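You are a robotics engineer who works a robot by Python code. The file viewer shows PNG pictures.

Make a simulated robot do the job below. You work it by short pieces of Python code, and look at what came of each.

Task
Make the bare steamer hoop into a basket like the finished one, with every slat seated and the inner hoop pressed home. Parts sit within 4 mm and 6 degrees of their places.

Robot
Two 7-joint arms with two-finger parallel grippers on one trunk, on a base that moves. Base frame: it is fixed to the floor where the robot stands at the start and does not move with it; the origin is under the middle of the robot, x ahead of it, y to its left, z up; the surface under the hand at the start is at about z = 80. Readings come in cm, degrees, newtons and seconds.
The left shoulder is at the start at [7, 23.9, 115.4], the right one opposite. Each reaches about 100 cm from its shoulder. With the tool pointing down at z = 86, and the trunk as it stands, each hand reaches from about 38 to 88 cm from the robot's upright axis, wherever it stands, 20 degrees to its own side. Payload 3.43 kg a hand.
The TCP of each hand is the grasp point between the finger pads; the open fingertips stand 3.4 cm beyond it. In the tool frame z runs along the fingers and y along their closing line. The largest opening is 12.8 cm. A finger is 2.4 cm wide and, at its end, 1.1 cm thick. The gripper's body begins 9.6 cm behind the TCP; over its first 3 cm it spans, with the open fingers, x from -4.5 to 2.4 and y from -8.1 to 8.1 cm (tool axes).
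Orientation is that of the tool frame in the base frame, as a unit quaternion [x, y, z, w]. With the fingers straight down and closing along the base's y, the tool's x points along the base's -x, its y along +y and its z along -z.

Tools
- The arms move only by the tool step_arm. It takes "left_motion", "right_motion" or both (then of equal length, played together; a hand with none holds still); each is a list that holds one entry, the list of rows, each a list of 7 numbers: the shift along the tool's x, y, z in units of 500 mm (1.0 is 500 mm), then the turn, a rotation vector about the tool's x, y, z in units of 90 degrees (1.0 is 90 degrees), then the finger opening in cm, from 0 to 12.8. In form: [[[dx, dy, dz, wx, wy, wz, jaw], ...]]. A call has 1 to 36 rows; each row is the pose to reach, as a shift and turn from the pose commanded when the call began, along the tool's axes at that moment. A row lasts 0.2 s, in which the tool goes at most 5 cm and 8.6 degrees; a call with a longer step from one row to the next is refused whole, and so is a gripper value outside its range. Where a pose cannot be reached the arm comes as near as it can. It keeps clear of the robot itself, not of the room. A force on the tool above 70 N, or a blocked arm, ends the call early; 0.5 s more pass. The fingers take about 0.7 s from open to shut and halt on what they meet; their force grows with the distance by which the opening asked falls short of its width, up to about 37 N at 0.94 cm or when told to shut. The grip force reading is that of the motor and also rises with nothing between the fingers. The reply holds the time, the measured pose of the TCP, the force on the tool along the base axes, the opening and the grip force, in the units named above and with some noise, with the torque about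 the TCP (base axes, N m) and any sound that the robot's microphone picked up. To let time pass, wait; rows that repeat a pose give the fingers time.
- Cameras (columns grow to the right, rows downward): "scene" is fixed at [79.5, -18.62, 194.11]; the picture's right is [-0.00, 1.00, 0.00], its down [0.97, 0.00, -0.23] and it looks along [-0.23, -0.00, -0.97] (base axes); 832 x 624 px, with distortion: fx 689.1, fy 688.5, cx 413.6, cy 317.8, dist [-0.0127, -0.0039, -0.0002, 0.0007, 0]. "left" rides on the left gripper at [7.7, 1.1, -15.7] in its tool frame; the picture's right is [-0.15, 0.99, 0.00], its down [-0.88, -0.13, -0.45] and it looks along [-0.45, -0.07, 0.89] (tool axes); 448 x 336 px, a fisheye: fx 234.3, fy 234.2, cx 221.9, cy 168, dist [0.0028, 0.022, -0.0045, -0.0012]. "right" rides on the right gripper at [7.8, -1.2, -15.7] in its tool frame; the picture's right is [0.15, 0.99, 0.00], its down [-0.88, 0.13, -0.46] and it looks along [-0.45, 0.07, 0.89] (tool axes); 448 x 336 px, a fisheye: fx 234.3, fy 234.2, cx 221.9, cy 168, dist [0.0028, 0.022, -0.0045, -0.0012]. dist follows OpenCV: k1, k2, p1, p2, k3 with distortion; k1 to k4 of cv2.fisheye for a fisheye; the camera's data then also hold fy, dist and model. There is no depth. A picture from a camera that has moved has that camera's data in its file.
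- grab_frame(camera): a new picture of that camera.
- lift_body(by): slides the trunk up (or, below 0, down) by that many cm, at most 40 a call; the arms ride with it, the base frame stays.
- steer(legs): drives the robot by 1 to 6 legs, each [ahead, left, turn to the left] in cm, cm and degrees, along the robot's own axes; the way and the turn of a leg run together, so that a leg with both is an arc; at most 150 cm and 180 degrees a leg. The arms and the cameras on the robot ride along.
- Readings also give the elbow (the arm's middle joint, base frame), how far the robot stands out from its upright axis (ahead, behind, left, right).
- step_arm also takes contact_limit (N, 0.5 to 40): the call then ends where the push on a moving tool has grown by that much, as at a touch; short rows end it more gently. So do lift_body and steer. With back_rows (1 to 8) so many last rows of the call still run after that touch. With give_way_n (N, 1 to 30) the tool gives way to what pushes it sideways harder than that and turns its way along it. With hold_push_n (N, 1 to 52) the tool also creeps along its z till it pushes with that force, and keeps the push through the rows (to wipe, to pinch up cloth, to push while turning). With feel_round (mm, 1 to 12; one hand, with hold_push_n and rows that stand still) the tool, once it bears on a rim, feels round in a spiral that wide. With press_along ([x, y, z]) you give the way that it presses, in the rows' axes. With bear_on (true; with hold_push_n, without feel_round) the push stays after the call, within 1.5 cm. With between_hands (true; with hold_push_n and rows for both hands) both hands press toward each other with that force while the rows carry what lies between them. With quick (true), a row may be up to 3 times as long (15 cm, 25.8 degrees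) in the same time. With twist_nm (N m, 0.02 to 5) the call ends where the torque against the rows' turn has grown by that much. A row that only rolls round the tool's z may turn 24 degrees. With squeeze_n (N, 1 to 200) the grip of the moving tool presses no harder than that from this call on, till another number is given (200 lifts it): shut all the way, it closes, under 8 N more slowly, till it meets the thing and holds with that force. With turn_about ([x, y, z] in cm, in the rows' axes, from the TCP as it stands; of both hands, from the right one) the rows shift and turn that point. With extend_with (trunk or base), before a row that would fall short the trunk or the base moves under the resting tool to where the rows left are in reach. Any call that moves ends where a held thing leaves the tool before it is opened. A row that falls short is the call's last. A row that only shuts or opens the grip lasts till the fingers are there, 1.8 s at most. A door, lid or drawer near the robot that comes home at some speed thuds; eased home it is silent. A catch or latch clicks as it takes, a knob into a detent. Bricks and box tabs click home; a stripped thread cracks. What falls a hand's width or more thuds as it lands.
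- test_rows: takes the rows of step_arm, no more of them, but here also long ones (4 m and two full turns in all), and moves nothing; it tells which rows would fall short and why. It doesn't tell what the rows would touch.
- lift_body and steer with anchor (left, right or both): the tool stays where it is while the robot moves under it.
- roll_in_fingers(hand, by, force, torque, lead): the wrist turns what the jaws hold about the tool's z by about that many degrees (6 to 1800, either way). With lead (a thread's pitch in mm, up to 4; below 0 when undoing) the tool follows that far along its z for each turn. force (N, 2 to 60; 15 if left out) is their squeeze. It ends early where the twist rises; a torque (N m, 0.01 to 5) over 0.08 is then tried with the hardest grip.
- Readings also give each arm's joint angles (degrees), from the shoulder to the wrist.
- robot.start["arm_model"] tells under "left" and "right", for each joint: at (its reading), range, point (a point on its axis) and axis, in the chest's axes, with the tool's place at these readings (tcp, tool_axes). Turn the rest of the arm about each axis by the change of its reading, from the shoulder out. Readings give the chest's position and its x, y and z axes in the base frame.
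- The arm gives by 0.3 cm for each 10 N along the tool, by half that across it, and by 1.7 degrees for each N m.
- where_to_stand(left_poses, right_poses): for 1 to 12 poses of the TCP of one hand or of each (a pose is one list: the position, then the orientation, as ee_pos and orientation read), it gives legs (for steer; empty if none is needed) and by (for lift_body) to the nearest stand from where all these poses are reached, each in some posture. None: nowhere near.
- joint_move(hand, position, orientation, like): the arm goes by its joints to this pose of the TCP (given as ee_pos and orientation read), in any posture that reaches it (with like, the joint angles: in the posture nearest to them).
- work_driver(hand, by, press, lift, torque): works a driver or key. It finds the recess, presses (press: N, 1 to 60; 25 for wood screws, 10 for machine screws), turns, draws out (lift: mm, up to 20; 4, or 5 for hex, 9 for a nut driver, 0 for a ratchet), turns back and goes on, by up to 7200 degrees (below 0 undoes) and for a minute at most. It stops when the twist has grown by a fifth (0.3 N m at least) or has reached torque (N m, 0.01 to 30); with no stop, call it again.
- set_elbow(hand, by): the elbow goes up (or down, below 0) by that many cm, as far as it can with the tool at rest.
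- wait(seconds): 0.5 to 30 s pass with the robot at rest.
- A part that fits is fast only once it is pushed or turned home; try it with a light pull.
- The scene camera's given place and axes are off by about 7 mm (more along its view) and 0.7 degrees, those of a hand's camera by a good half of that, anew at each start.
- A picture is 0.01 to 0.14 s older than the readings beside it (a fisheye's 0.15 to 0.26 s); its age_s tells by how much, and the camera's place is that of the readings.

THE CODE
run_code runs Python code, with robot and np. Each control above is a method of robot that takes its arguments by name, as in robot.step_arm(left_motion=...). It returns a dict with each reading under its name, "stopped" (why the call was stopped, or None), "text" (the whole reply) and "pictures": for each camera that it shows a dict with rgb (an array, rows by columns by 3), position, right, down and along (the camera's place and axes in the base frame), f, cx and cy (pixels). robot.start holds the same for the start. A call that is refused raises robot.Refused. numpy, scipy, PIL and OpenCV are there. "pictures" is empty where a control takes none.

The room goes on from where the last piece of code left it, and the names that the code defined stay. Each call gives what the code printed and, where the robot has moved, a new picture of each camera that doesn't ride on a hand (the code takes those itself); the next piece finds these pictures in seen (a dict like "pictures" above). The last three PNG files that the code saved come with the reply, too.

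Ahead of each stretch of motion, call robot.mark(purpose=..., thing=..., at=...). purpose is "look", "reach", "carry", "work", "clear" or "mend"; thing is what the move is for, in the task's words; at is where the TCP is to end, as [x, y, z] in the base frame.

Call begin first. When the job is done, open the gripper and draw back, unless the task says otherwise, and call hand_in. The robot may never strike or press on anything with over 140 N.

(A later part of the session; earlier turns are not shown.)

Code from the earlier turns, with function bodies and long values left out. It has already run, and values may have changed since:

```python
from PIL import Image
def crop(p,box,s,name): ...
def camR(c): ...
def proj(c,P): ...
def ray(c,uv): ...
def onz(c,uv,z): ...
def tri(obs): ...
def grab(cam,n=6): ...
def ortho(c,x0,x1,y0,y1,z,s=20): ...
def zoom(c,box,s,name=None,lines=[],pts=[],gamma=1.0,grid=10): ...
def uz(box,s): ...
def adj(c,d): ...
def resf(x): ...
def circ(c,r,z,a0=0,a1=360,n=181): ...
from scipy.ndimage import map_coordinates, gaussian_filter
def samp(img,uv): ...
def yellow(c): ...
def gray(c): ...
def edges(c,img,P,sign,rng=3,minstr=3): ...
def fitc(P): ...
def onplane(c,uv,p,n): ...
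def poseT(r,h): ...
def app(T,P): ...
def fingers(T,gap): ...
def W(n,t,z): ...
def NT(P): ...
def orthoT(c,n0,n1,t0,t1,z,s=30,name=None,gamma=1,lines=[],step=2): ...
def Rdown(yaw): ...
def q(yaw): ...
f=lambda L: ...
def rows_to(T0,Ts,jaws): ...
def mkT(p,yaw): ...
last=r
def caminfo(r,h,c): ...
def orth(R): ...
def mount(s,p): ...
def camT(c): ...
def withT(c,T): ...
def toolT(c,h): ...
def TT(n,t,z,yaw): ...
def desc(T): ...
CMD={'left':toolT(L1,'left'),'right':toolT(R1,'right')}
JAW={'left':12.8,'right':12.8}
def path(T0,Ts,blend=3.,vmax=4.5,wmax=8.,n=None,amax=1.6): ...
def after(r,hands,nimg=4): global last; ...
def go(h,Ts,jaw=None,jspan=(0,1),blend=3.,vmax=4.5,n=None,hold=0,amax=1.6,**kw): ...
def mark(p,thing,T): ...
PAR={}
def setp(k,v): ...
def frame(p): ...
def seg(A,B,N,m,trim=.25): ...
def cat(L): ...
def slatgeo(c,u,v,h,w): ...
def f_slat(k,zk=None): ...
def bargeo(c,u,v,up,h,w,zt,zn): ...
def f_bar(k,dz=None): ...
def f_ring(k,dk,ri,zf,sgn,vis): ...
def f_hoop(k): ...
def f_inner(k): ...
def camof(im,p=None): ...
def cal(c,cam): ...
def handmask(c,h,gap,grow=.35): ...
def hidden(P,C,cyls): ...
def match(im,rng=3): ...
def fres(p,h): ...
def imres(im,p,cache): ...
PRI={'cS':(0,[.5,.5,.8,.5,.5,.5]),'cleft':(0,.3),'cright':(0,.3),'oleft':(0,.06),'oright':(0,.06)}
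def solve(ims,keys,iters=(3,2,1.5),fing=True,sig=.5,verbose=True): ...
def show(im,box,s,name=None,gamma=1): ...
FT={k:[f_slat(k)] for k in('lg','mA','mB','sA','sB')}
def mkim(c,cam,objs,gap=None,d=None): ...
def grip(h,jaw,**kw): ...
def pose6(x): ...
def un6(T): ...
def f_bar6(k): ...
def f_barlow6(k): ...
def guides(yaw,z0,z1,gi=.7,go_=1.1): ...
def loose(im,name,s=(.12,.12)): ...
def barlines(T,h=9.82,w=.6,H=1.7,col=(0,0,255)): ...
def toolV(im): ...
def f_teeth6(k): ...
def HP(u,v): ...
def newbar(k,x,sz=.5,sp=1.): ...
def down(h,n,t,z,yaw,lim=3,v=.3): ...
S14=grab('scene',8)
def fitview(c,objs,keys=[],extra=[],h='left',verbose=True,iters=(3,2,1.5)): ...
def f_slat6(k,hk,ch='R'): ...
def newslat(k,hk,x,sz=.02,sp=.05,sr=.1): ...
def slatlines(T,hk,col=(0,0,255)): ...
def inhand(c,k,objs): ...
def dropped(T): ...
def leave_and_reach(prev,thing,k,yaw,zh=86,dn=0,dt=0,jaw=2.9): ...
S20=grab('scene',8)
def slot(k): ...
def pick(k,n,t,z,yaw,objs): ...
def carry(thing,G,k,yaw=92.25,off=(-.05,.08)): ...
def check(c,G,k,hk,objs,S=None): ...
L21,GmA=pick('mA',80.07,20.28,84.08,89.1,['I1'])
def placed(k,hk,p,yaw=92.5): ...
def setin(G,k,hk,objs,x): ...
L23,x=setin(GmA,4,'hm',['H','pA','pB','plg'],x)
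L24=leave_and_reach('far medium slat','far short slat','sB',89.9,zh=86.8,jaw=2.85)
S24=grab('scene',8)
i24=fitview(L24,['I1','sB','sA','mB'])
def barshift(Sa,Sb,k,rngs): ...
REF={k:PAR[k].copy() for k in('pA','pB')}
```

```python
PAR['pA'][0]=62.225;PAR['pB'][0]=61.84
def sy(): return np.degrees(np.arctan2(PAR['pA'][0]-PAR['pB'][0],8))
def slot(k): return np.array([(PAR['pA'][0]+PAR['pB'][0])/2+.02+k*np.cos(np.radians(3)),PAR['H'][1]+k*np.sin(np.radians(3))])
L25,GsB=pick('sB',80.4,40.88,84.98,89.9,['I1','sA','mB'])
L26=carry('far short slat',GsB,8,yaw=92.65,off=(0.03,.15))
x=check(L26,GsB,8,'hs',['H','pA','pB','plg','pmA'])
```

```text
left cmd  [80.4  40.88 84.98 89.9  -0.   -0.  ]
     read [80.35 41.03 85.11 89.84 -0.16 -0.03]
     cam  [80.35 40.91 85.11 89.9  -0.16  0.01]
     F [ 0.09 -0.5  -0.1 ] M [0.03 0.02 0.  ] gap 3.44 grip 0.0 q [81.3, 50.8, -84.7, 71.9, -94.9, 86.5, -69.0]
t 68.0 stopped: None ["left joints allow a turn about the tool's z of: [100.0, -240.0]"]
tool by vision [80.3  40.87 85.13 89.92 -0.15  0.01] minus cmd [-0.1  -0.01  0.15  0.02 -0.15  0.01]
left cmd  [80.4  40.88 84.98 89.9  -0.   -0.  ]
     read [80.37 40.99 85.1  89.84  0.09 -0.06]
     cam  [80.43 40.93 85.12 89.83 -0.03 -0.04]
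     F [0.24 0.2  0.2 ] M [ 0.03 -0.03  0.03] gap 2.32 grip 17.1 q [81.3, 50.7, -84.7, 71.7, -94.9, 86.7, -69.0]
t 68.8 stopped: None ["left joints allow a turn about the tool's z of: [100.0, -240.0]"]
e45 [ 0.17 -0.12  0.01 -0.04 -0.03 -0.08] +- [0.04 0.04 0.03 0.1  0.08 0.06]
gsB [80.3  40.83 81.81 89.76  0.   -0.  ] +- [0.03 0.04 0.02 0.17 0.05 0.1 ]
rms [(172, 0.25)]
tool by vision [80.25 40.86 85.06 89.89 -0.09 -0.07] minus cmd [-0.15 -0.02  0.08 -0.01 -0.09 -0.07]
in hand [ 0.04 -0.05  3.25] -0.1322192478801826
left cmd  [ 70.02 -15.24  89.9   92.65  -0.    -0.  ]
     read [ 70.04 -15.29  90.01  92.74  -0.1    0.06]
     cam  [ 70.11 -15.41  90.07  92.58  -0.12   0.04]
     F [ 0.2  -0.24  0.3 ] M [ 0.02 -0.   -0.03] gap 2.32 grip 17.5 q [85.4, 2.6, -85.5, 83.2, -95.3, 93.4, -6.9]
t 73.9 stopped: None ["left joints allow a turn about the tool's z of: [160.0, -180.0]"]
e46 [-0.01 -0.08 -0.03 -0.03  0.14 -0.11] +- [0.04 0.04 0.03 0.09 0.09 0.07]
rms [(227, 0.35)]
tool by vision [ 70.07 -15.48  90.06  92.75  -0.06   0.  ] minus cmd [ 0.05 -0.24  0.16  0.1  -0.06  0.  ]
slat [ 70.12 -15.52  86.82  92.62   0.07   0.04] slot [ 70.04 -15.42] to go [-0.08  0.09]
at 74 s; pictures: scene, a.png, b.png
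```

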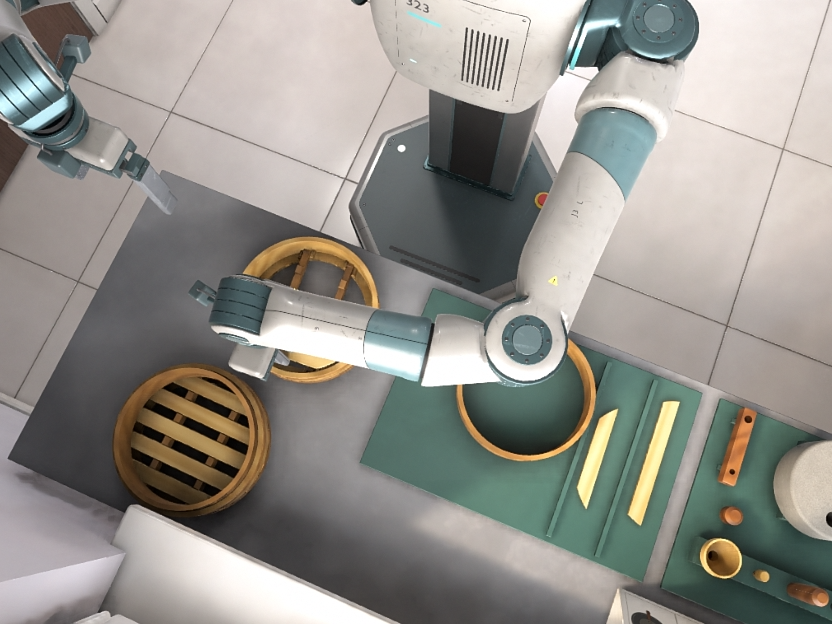

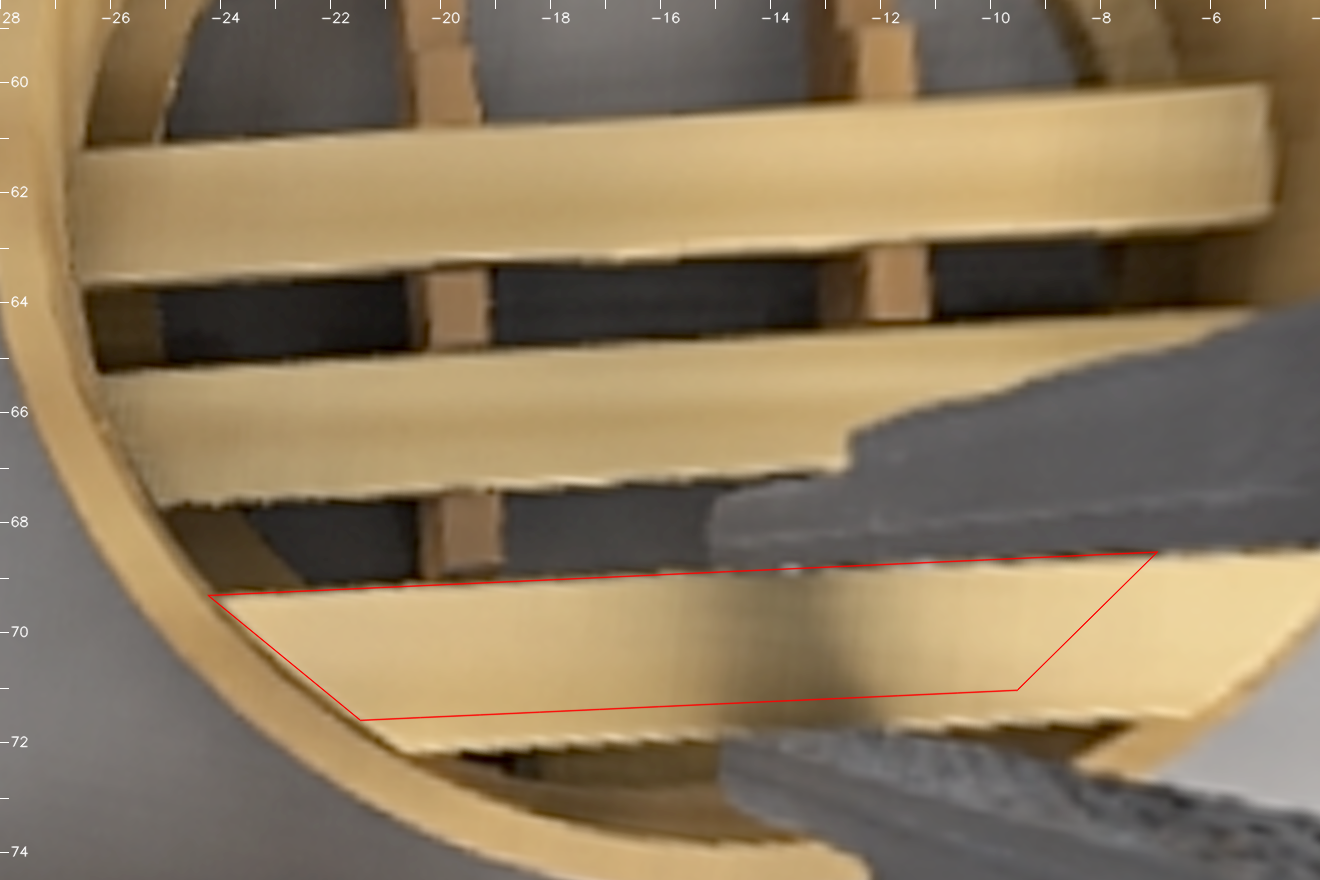

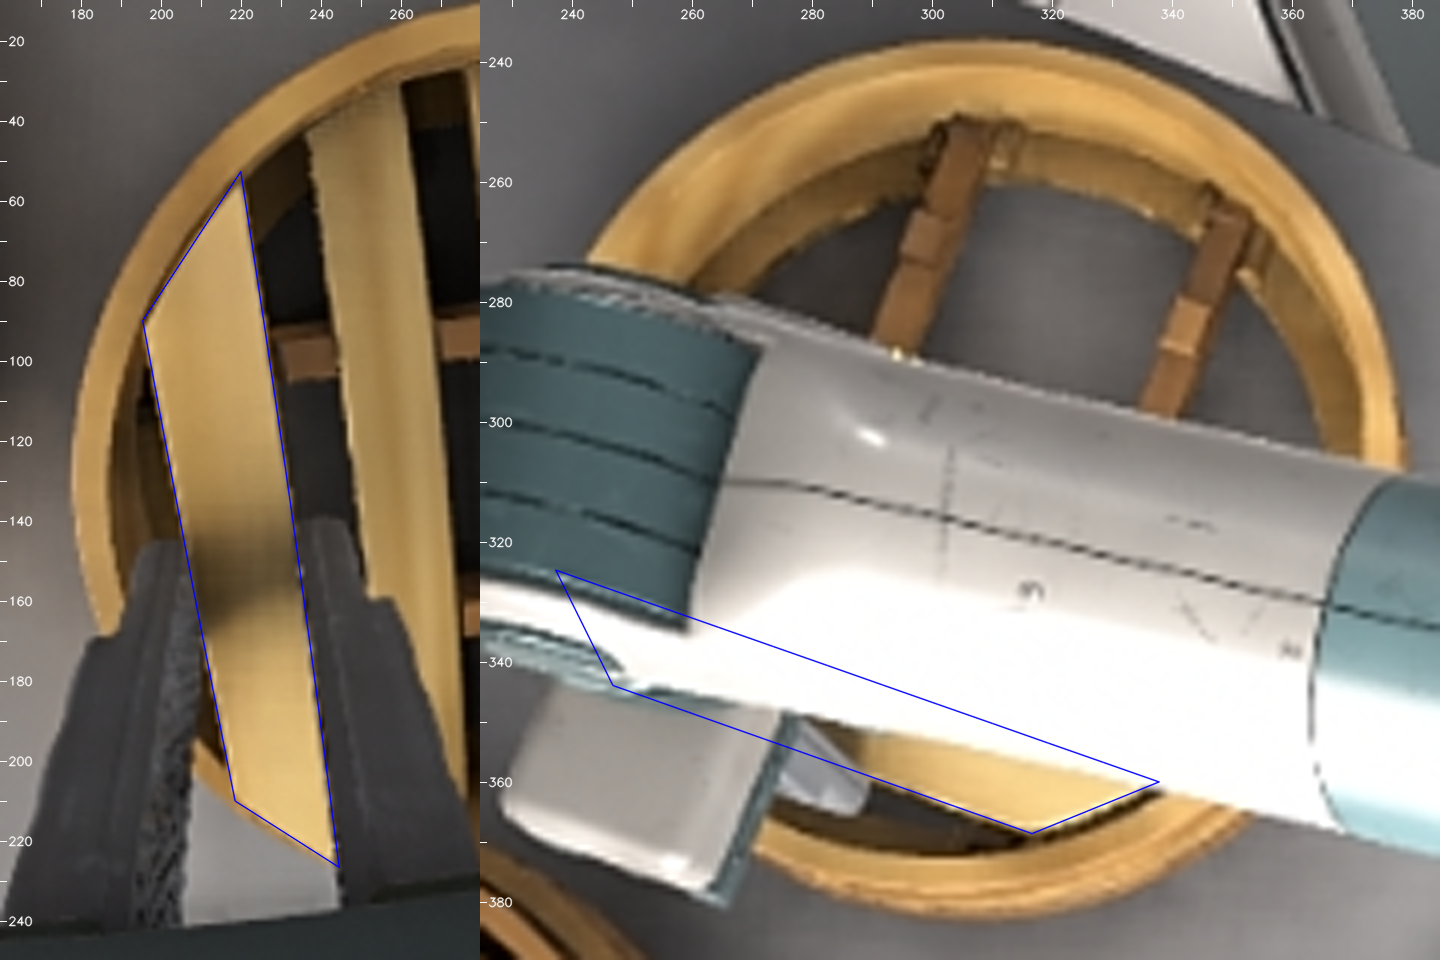

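```python
def setin(G,k,hk,objs,x):
    d=desc(CMD['left']); p=d[:2]+slot(k)-x[:2]; yaw=d[3]+(90+sy()-x[3]); dz=G[2,3]-3.16
    assert np.abs(slot(k)-x[:2]).max()<.5
    c=go('left',[TT(*p,89.5,yaw),TT(*p,86.15+dz,yaw)],blend=.3,amax=.5,hold=1)
    x=check(c,G,k,hk,objs); e=slot(k)-x[:2]
    assert np.abs(e).max()<.2 and abs(last['left_wrist_force'][2])<2.2
    p=p+.7*e
    c=down('left',*p,85.25+dz,yaw,lim=2.5,v=.3)
    return c,check(c,G,k,hk,objs)
L27,x=setin(GsB,8,'hs',['H','pA','pB','plg','pmA'],x)
```

```text
left cmd  [ 69.94 -15.15  86.24  92.79  -0.    -0.  ]
     read [ 69.87 -15.26  86.17  92.74  -0.1    0.06]
     cam  [ 69.92 -15.11  86.29  92.61  -0.04   0.05]
     F [ 0.45 -0.04 -0.2 ] M [-0.02  0.02 -0.02] gap 2.32 grip 17.1 q [82.7, 2.9, -87.5, 83.1, -97.7, 91.0, -7.1]
t 75.4 stopped: None ["left joints allow a turn about the tool's z of: [160.0, -190.0]"]
e47 [-0.16 -0.03 -0.18 -0.04  0.16 -0.03] +- [0.03 0.04 0.03 0.09 0.08 0.07]
rms [(200, 0.32)]
tool by vision [ 70.03 -15.22  86.44  92.71   0.08  -0.  ] minus cmd [ 0.08 -0.07  0.21 -0.08  0.08 -0.  ]
slat [ 70.07 -15.25  83.2   92.58   0.06   0.18] slot [ 70.04 -15.42] to go [-0.03 -0.17]
left cmd  [ 69.93 -15.26  85.34  92.79  -0.    -0.  ]
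     read [ 69.78 -15.38  85.73  92.74  -0.    -0.  ]
     cam  [ 69.99 -15.34  85.76  92.71  -0.14  -0.01]
     F [ 0.41  0.59 -0.1 ] M [ 0.04 -0.02 -0.02] gap 2.32 grip 17.5 q [82.3, 2.5, -87.9, 82.6, -98.2, 90.6, -7.2]
t 76.9 stopped: stopped in row 5 (left hand): the force on the tool changed by as much as was asked; the commanded pose now lies on the row's line, as far along as the tool got ["left joints allow a turn about the tool's z of: [160.0, -190.0]", "stopped in row 5 (left hand): the force on the tool changed by as much as was asked; the commanded pose now lies on the row's line, as far along as the tool got"]
e48 [ 0.01 -0.14 -0.01 -0.06  0.01 -0.08] +- [0.03 0.04 0.02 0.09 0.08 0.07]
rms [(195, 0.45)]
tool by vision [ 69.97 -15.45  85.72  92.79  -0.17  -0.07] minus cmd [ 0.04 -0.19 -0.   -0.   -0.17 -0.07]
slat [ 70.02 -15.48  82.47  92.66   0.01  -0.08] slot [ 70.04 -15.42] to go [0.02 0.06]
at 77 s; pictures: scene, a.png, b.png
```

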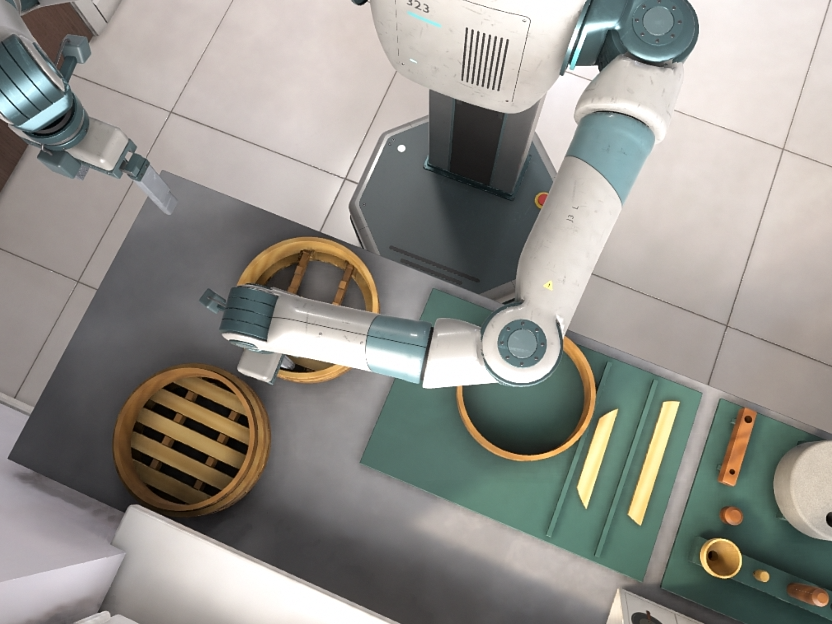

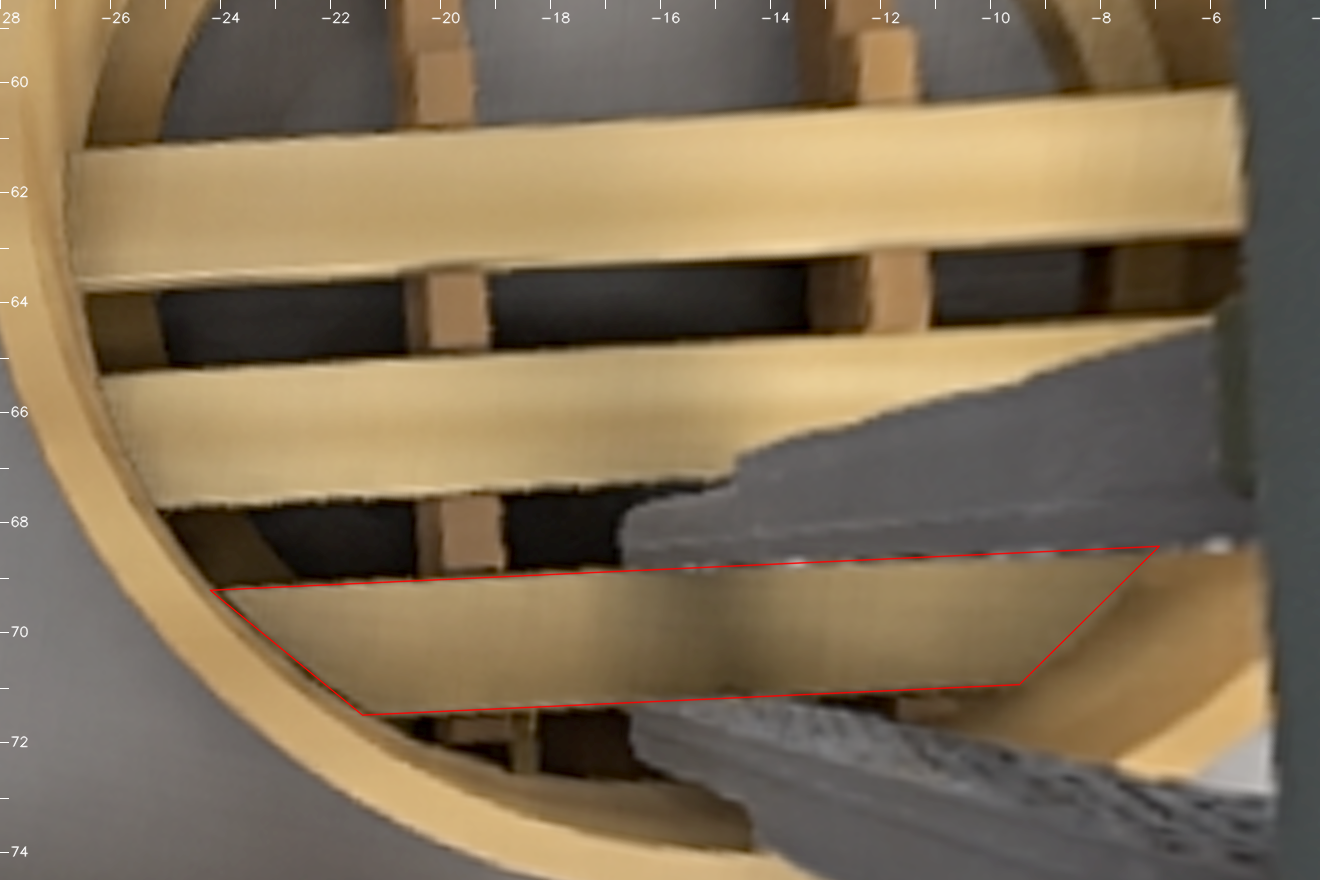

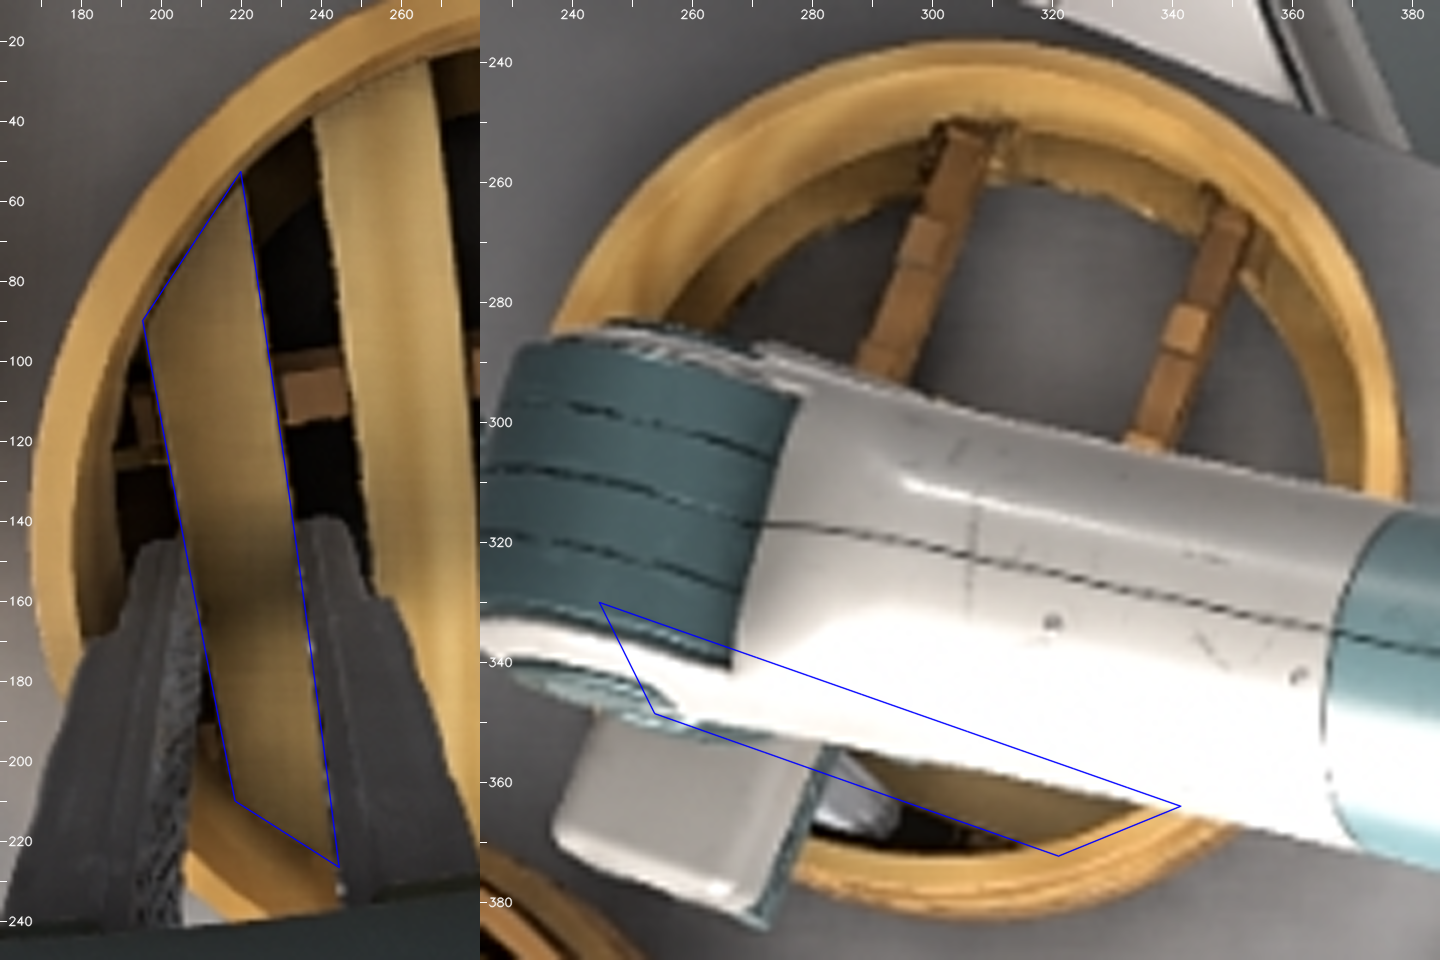

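```python
placed('psB','hs',x[:2],x[3])
def runrows(h,P,J,**kw):
    r=robot.step_arm(**{h+'_motion':[rows_to(CMD[h],P,J)]},**kw); CMD[h]=P[-1].copy(); JAW[h]=J[-1]
    c=after(r,[h])[h]; assert not r['stopped']; return c
def leave_and_reach(prev,thing,k,yaw,zh=86):
    d=desc(CMD['left'])
    mark('clear',prev,TT(d[0],d[1],92.5,d[3])); runrows('left',[CMD['left']]*2,[2.3,2.7])
    n,t=PAR[k][:2]
    mark('reach',thing,TT(n,t,zh-1.8,yaw))
    P0=[TT(d[0],d[1],d[2]+z,d[3]) for z in(.2,.6)]
    P=P0+path(P0[-1],[TT(d[0],d[1],93,d[3]),TT(n,t,92.5,yaw),TT(n,t,zh,yaw)],2.5,amax=1.2); P+=[P[-1]]
    return runrows('left',P,list(np.interp(np.arange(len(P))/len(P),[.35,.6],[2.7,3.5])))
def survey(objs):
    S=grab('scene',8); solve([mkim(S,'S',['H']+objs)],['H']+objs,fing=False)
    print('bars',[barshift(S14,S,k,[(-8,-4.5)]) for k in('pA','pB')])
    orthoT(cal(S,'S'),49,76,-29,-2,82.3,32,'b.png',gamma=.6); return S
L28=leave_and_reach('far short slat','near medium slat','mB',180.1)
i28=fitview(L28,['I1','sA','mB'])
show(i28,(0,0,448,260),3.5,'a.png')
S28=survey(['plg','pmA','psB'])
```

```text
left cmd  [ 69.93 -15.26  85.72  92.79  -0.    -0.  ]
     read [ 69.74 -15.37  85.7   92.74  -0.16  -0.03]
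     cam  [ 69.9  -15.31  85.63  92.6   -0.01  -0.18]
     F [-0.52  0.22  0.1 ] M [0.01 0.02 0.  ] gap 2.7 grip 0.0 q [82.3, 2.5, -87.9, 82.5, -98.1, 90.7, -7.2]
t 77.9 stopped: None ["left joints allow a turn about the tool's z of: [160.0, -190.0]"]
left cmd  [ 63.76  45.51  86.   180.1   -0.    -0.  ]
     read [ 63.77  45.51  85.82 180.02  -0.    -0.  ]
     cam  [ 63.75  45.6   85.94 180.08   0.1    0.04]
     F [-0.7   0.69 -0.8 ] M [ 0.01 -0.01 -0.02] gap 3.32 grip 0.0 q [75.1, 74.1, -80.7, 103.6, -95.2, 86.0, 29.7]
t 83.9 stopped: None ["left joints allow a turn about the tool's z of: [200.0, -140.0]"]
e49 [-0.03 -0.04  0.04 -0.04  0.06 -0.02] +- [0.03 0.03 0.02 0.08 0.07 0.05]
rms [(147, 0.25)]
tool by vision [ 63.76  45.61  85.9  180.12   0.14   0.07] minus cmd [-0.    0.09 -0.1   0.02  0.14  0.07]
H [ 62.05 -15.83] +- [0.02 0.02]
plg [ 61.88 -15.9   82.37  93.42   0.     0.  ] +- [0.02 0.01 0.03 0.13 0.05 0.1 ]
pmA [ 65.82 -15.69  82.37  93.08   0.     0.  ] +- [0.01 0.01 0.03 0.14 0.05 0.1 ]
psB [ 69.91 -15.48  82.37  93.13   0.     0.  ] +- [0.01 0.01 0.03 0.2  0.05 0.1 ]
rms [(206, 0.18)]
bars [(np.float64(-0.09), np.float64(0.95)), (np.float64(-0.06), np.float64(0.81))]
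at 84 s; pictures: scene, a.png, b.png
```

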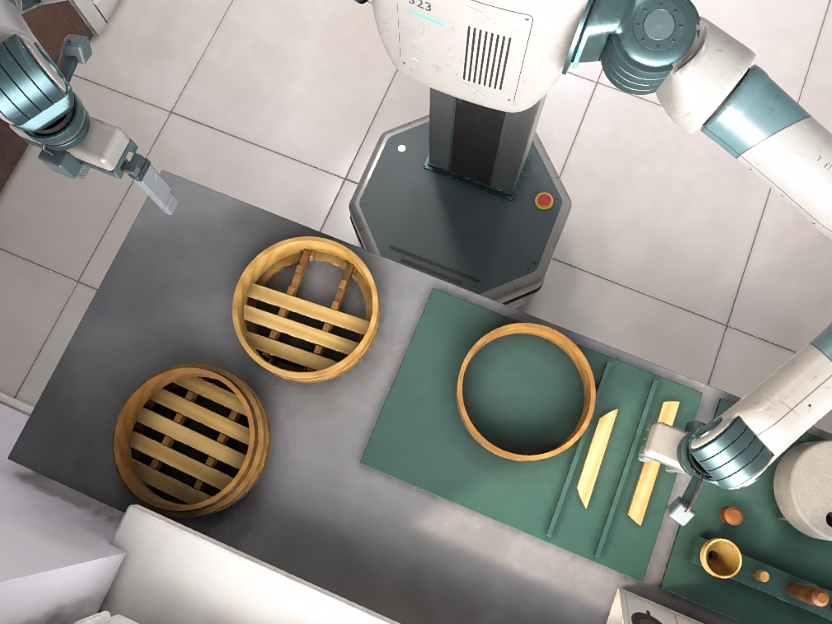

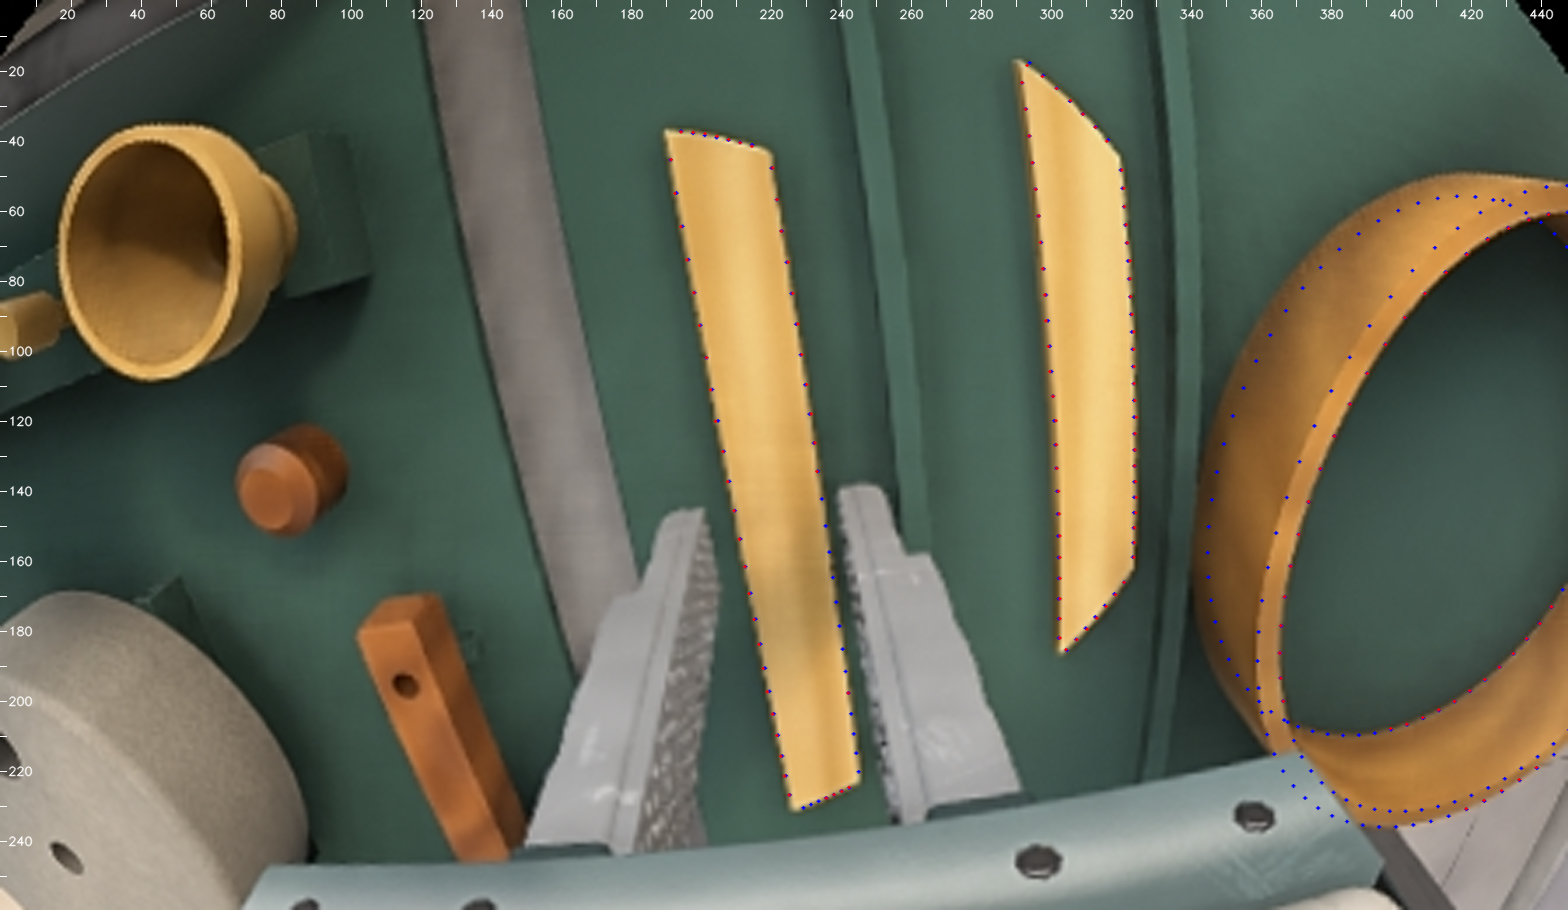

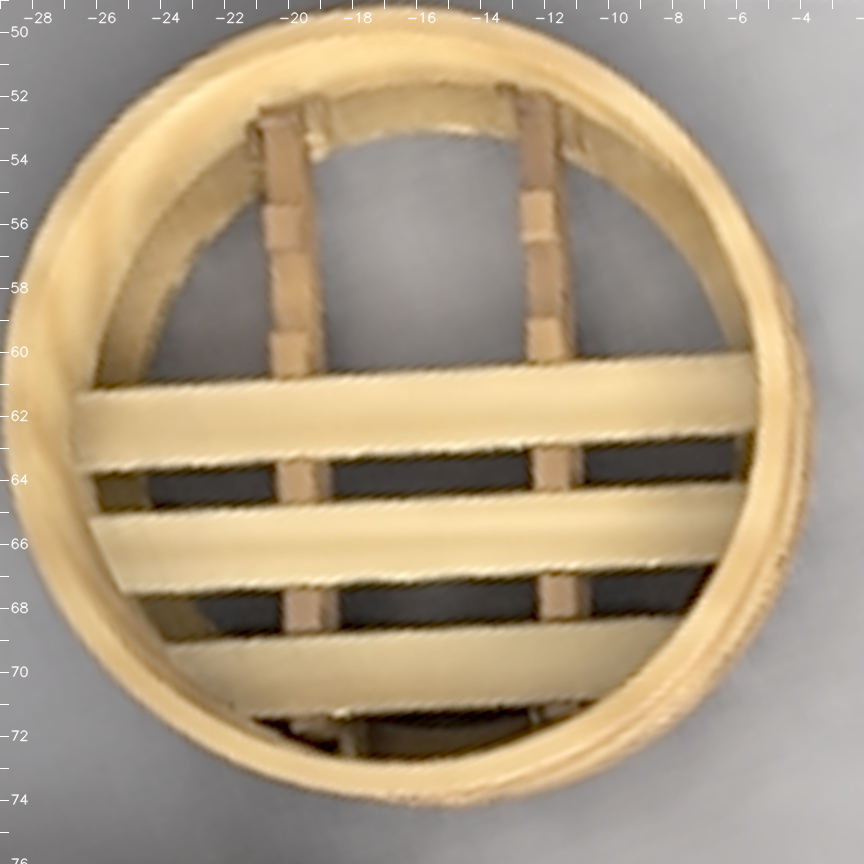

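```python
PAR['pA'][0]=62.14;PAR['pB'][0]=61.76
L29,GmB=pick('mB',63.76,45.46,84.2,180.05,['I1','sA'])
L30=carry('near medium slat',GmB,-4,yaw=92.65,off=(0.0,.12))
def un6s(T):
    x=un6(T); x[3]%=180; return x
def check(c,G,k,hk,objs,S=None):
    im=fitview(c,objs); Ts=toolV(im)@G; x=un6s(Ts); print('slat',x,'slot',slot(k),'to go',slot(k)-x[:2])
    n0=min(max(slot(k)[0]-8,50),58.5)
    orthoT(camof(im),n0,n0+16,-28,-4,82.25,55,'a.png',gamma=.7,lines=slatlines(dropped(Ts),hk,(255,0,0)))
    S=grab('scene',6)
    Image.fromarray(np.hstack([zoom(camof(im),(160,10,280,250),4,lines=slatlines(Ts,hk)),zoom(cal(S,'S'),(225,230,385,390),6,lines=slatlines(Ts,hk))])).save('b.png')
    return x
x=check(L30,GmB,-4,'hm',['H','pA','pB','plg','pmA','psB'])
```

```text
left cmd  [ 63.76  45.46  84.2  180.05  -0.    -0.  ]
     read [ 63.72  45.33  84.21 180.02  -0.    -0.  ]
     cam  [ 63.87  45.47  84.24 180.13   0.1   -0.03]
     F [ 0.22 -0.56  0.  ] M [ 0.02 -0.01  0.04] gap 3.31 grip 0.1 q [73.5, 73.7, -81.1, 103.3, -96.2, 84.2, 29.9]
t 85.9 stopped: stopped in row 6 (left hand): the force on the tool changed by as much as was asked; the commanded pose now lies on the row's line, as far along as the tool got ["left joints allow a turn about the tool's z of: [200.0, -140.0]", "stopped in row 6 (left hand): the force on the tool changed by as much as was asked; the commanded pose now lies on the row's line, as far along as the tool got"]
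tool by vision [ 63.82  45.38  84.23 180.15   0.13   0.04] minus cmd [ 0.06 -0.08  0.03  0.1   0.13  0.04]
left cmd  [ 63.76  45.46  84.2  180.05  -0.    -0.  ]
     read [ 63.72  45.34  84.23 180.02  -0.    -0.  ]
     cam  [ 63.88  45.48  84.25 180.14   0.17  -0.  ]
     F [0.28 0.11 1.1 ] M [0.03 0.01 0.01] gap 2.3 grip 18.0 q [73.5, 73.7, -81.1, 103.2, -96.1, 84.3, 29.9]
t 86.8 stopped: None ["left joints allow a turn about the tool's z of: [200.0, -140.0]"]
e51 [ 0.06  0.04 -0.01 -0.01  0.05 -0.01] +- [0.03 0.04 0.04 0.09 0.09 0.07]
gmB [63.79 45.44 81.05  0.12 -0.    0.  ] +- [0.03 0.03 0.02 0.15 0.05 0.1 ]
rms [(124, 0.24)]
tool by vision [ 63.83  45.41  84.28 180.18   0.19   0.04] minus cmd [ 0.07 -0.05  0.08  0.13  0.19  0.04]
in hand [-0.03 -0.04  3.22] 179.94157592267698
left cmd  [ 57.94 -15.95  89.9   92.65  -0.    -0.  ]
     read [ 57.94 -16.21  89.82  92.9    0.12   0.19]
     cam  [ 58.06 -16.14  89.9   92.79   0.09   0.14]
     F [-0.33  0.84  0.4 ] M [ 0.02 -0.06  0.  ] gap 2.3 grip 18.0 q [82.7, 2.8, -85.1, 103.9, -96.2, 95.9, 13.5]
t 92.2 stopped: None ["left joints allow a turn about the tool's z of: [180.0, -160.0]"]
e52 [-0.01 -0.1   0.    0.08  0.11 -0.04] +- [0.04 0.05 0.02 0.1  0.09 0.08]
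rms [(206, 0.33)]
tool by vision [ 58.02 -16.25  89.84  92.88   0.18   0.21] minus cmd [ 0.08 -0.29 -0.06  0.23  0.18  0.21]
slat [ 58.04 -16.23  86.61  92.82  -0.39  -0.15] slot [ 57.98 -16.04] to go [-0.07  0.19]
at 92 s; pictures: scene, a.png, b.png
```

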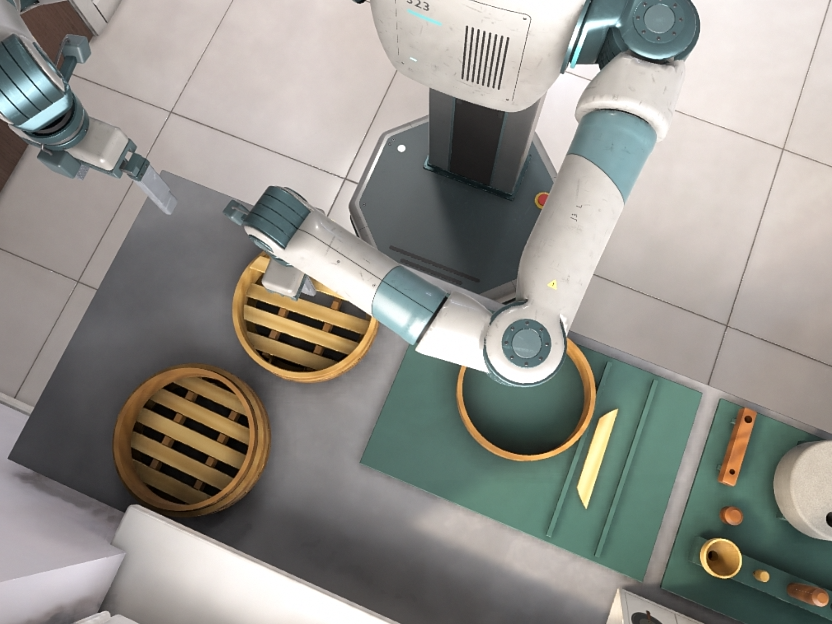

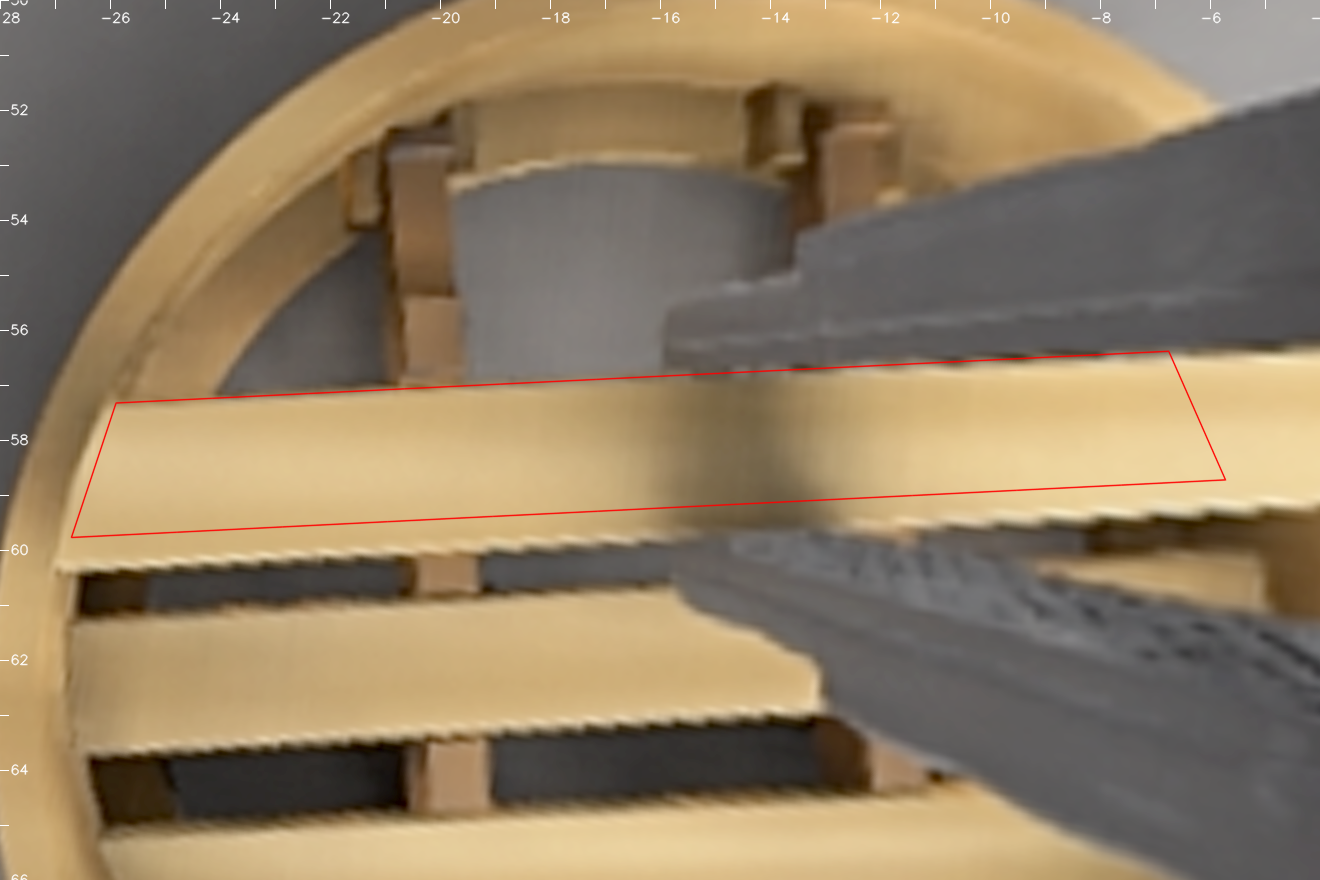

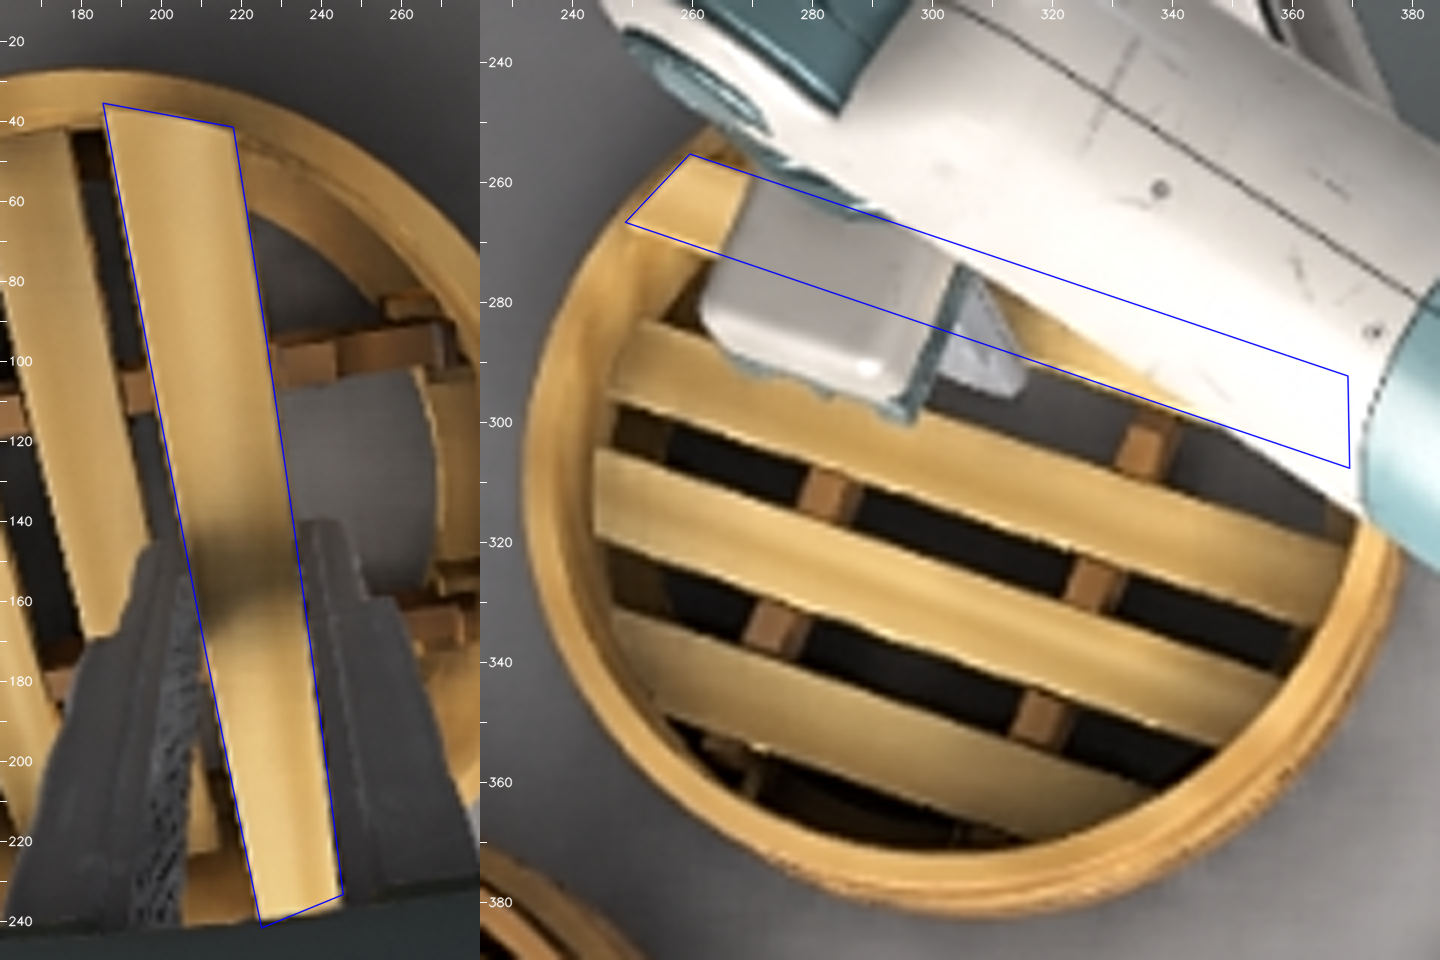

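```python
x[1]+=.05
L31,x=setin(GmB,-4,'hm',['H','pA','pB','plg','pmA','psB'],x)
```

```text
left cmd  [ 57.87 -15.82  86.21  92.55  -0.    -0.  ]
     read [ 57.75 -15.88  86.25  92.42   0.16   0.03]
     cam  [ 57.87 -15.78  86.13  92.45   0.14   0.02]
     F [-0.56  0.32 -0.1 ] M [-0.02 -0.01  0.01] gap 2.3 grip 17.8 q [80.0, 3.3, -87.7, 103.8, -99.4, 93.8, 12.6]
t 93.6 stopped: None ["left joints allow a turn about the tool's z of: [180.0, -160.0]"]
e53 [-0.09 -0.08 -0.27  0.03  0.03  0.05] +- [0.03 0.04 0.02 0.1  0.08 0.07]
rms [(212, 0.41)]
tool by vision [ 57.93 -15.99  86.33  92.42   0.19   0.04] minus cmd [ 0.06 -0.17  0.11 -0.13  0.19  0.04]
slat [ 57.96 -15.96  83.1   92.36  -0.22  -0.15] slot [ 57.98 -16.04] to go [ 0.02 -0.08]
left cmd  [ 57.88 -15.87  85.31  92.55  -0.    -0.  ]
     read [ 57.77 -16.01  85.58  92.42   0.06   0.1 ]
     cam  [ 57.9  -15.92  85.7   92.41  -0.02  -0.  ]
     F [-0.97 -1.35 -0.6 ] M [-0.02  0.    0.01] gap 2.3 grip 17.5 q [79.5, 3.2, -88.2, 103.6, -100.0, 93.5, 12.6]
t 95.2 stopped: stopped in row 5 (left hand): the force on the tool changed by as much as was asked; the commanded pose now lies on the row's line, as far along as the tool got ["left joints allow a turn about the tool's z of: [180.0, -160.0]", "stopped in row 5 (left hand): the force on the tool changed by as much as was asked; the commanded pose now lies on the row's line, as far along as the tool got"]
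e54 [-0.07 -0.18  0.04  0.23  0.21 -0.15] +- [0.03 0.04 0.02 0.1  0.09 0.07]
rms [(206, 0.43)]
tool by vision [ 57.88 -16.12  85.55  92.64   0.12   0.22] minus cmd [-0.   -0.25 -0.06  0.09  0.12  0.22]
slat [ 57.91 -16.11  82.32  92.58  -0.4   -0.09] slot [ 57.98 -16.04] to go [0.06 0.06]
at 95 s; pictures: scene, a.png, b.png
```

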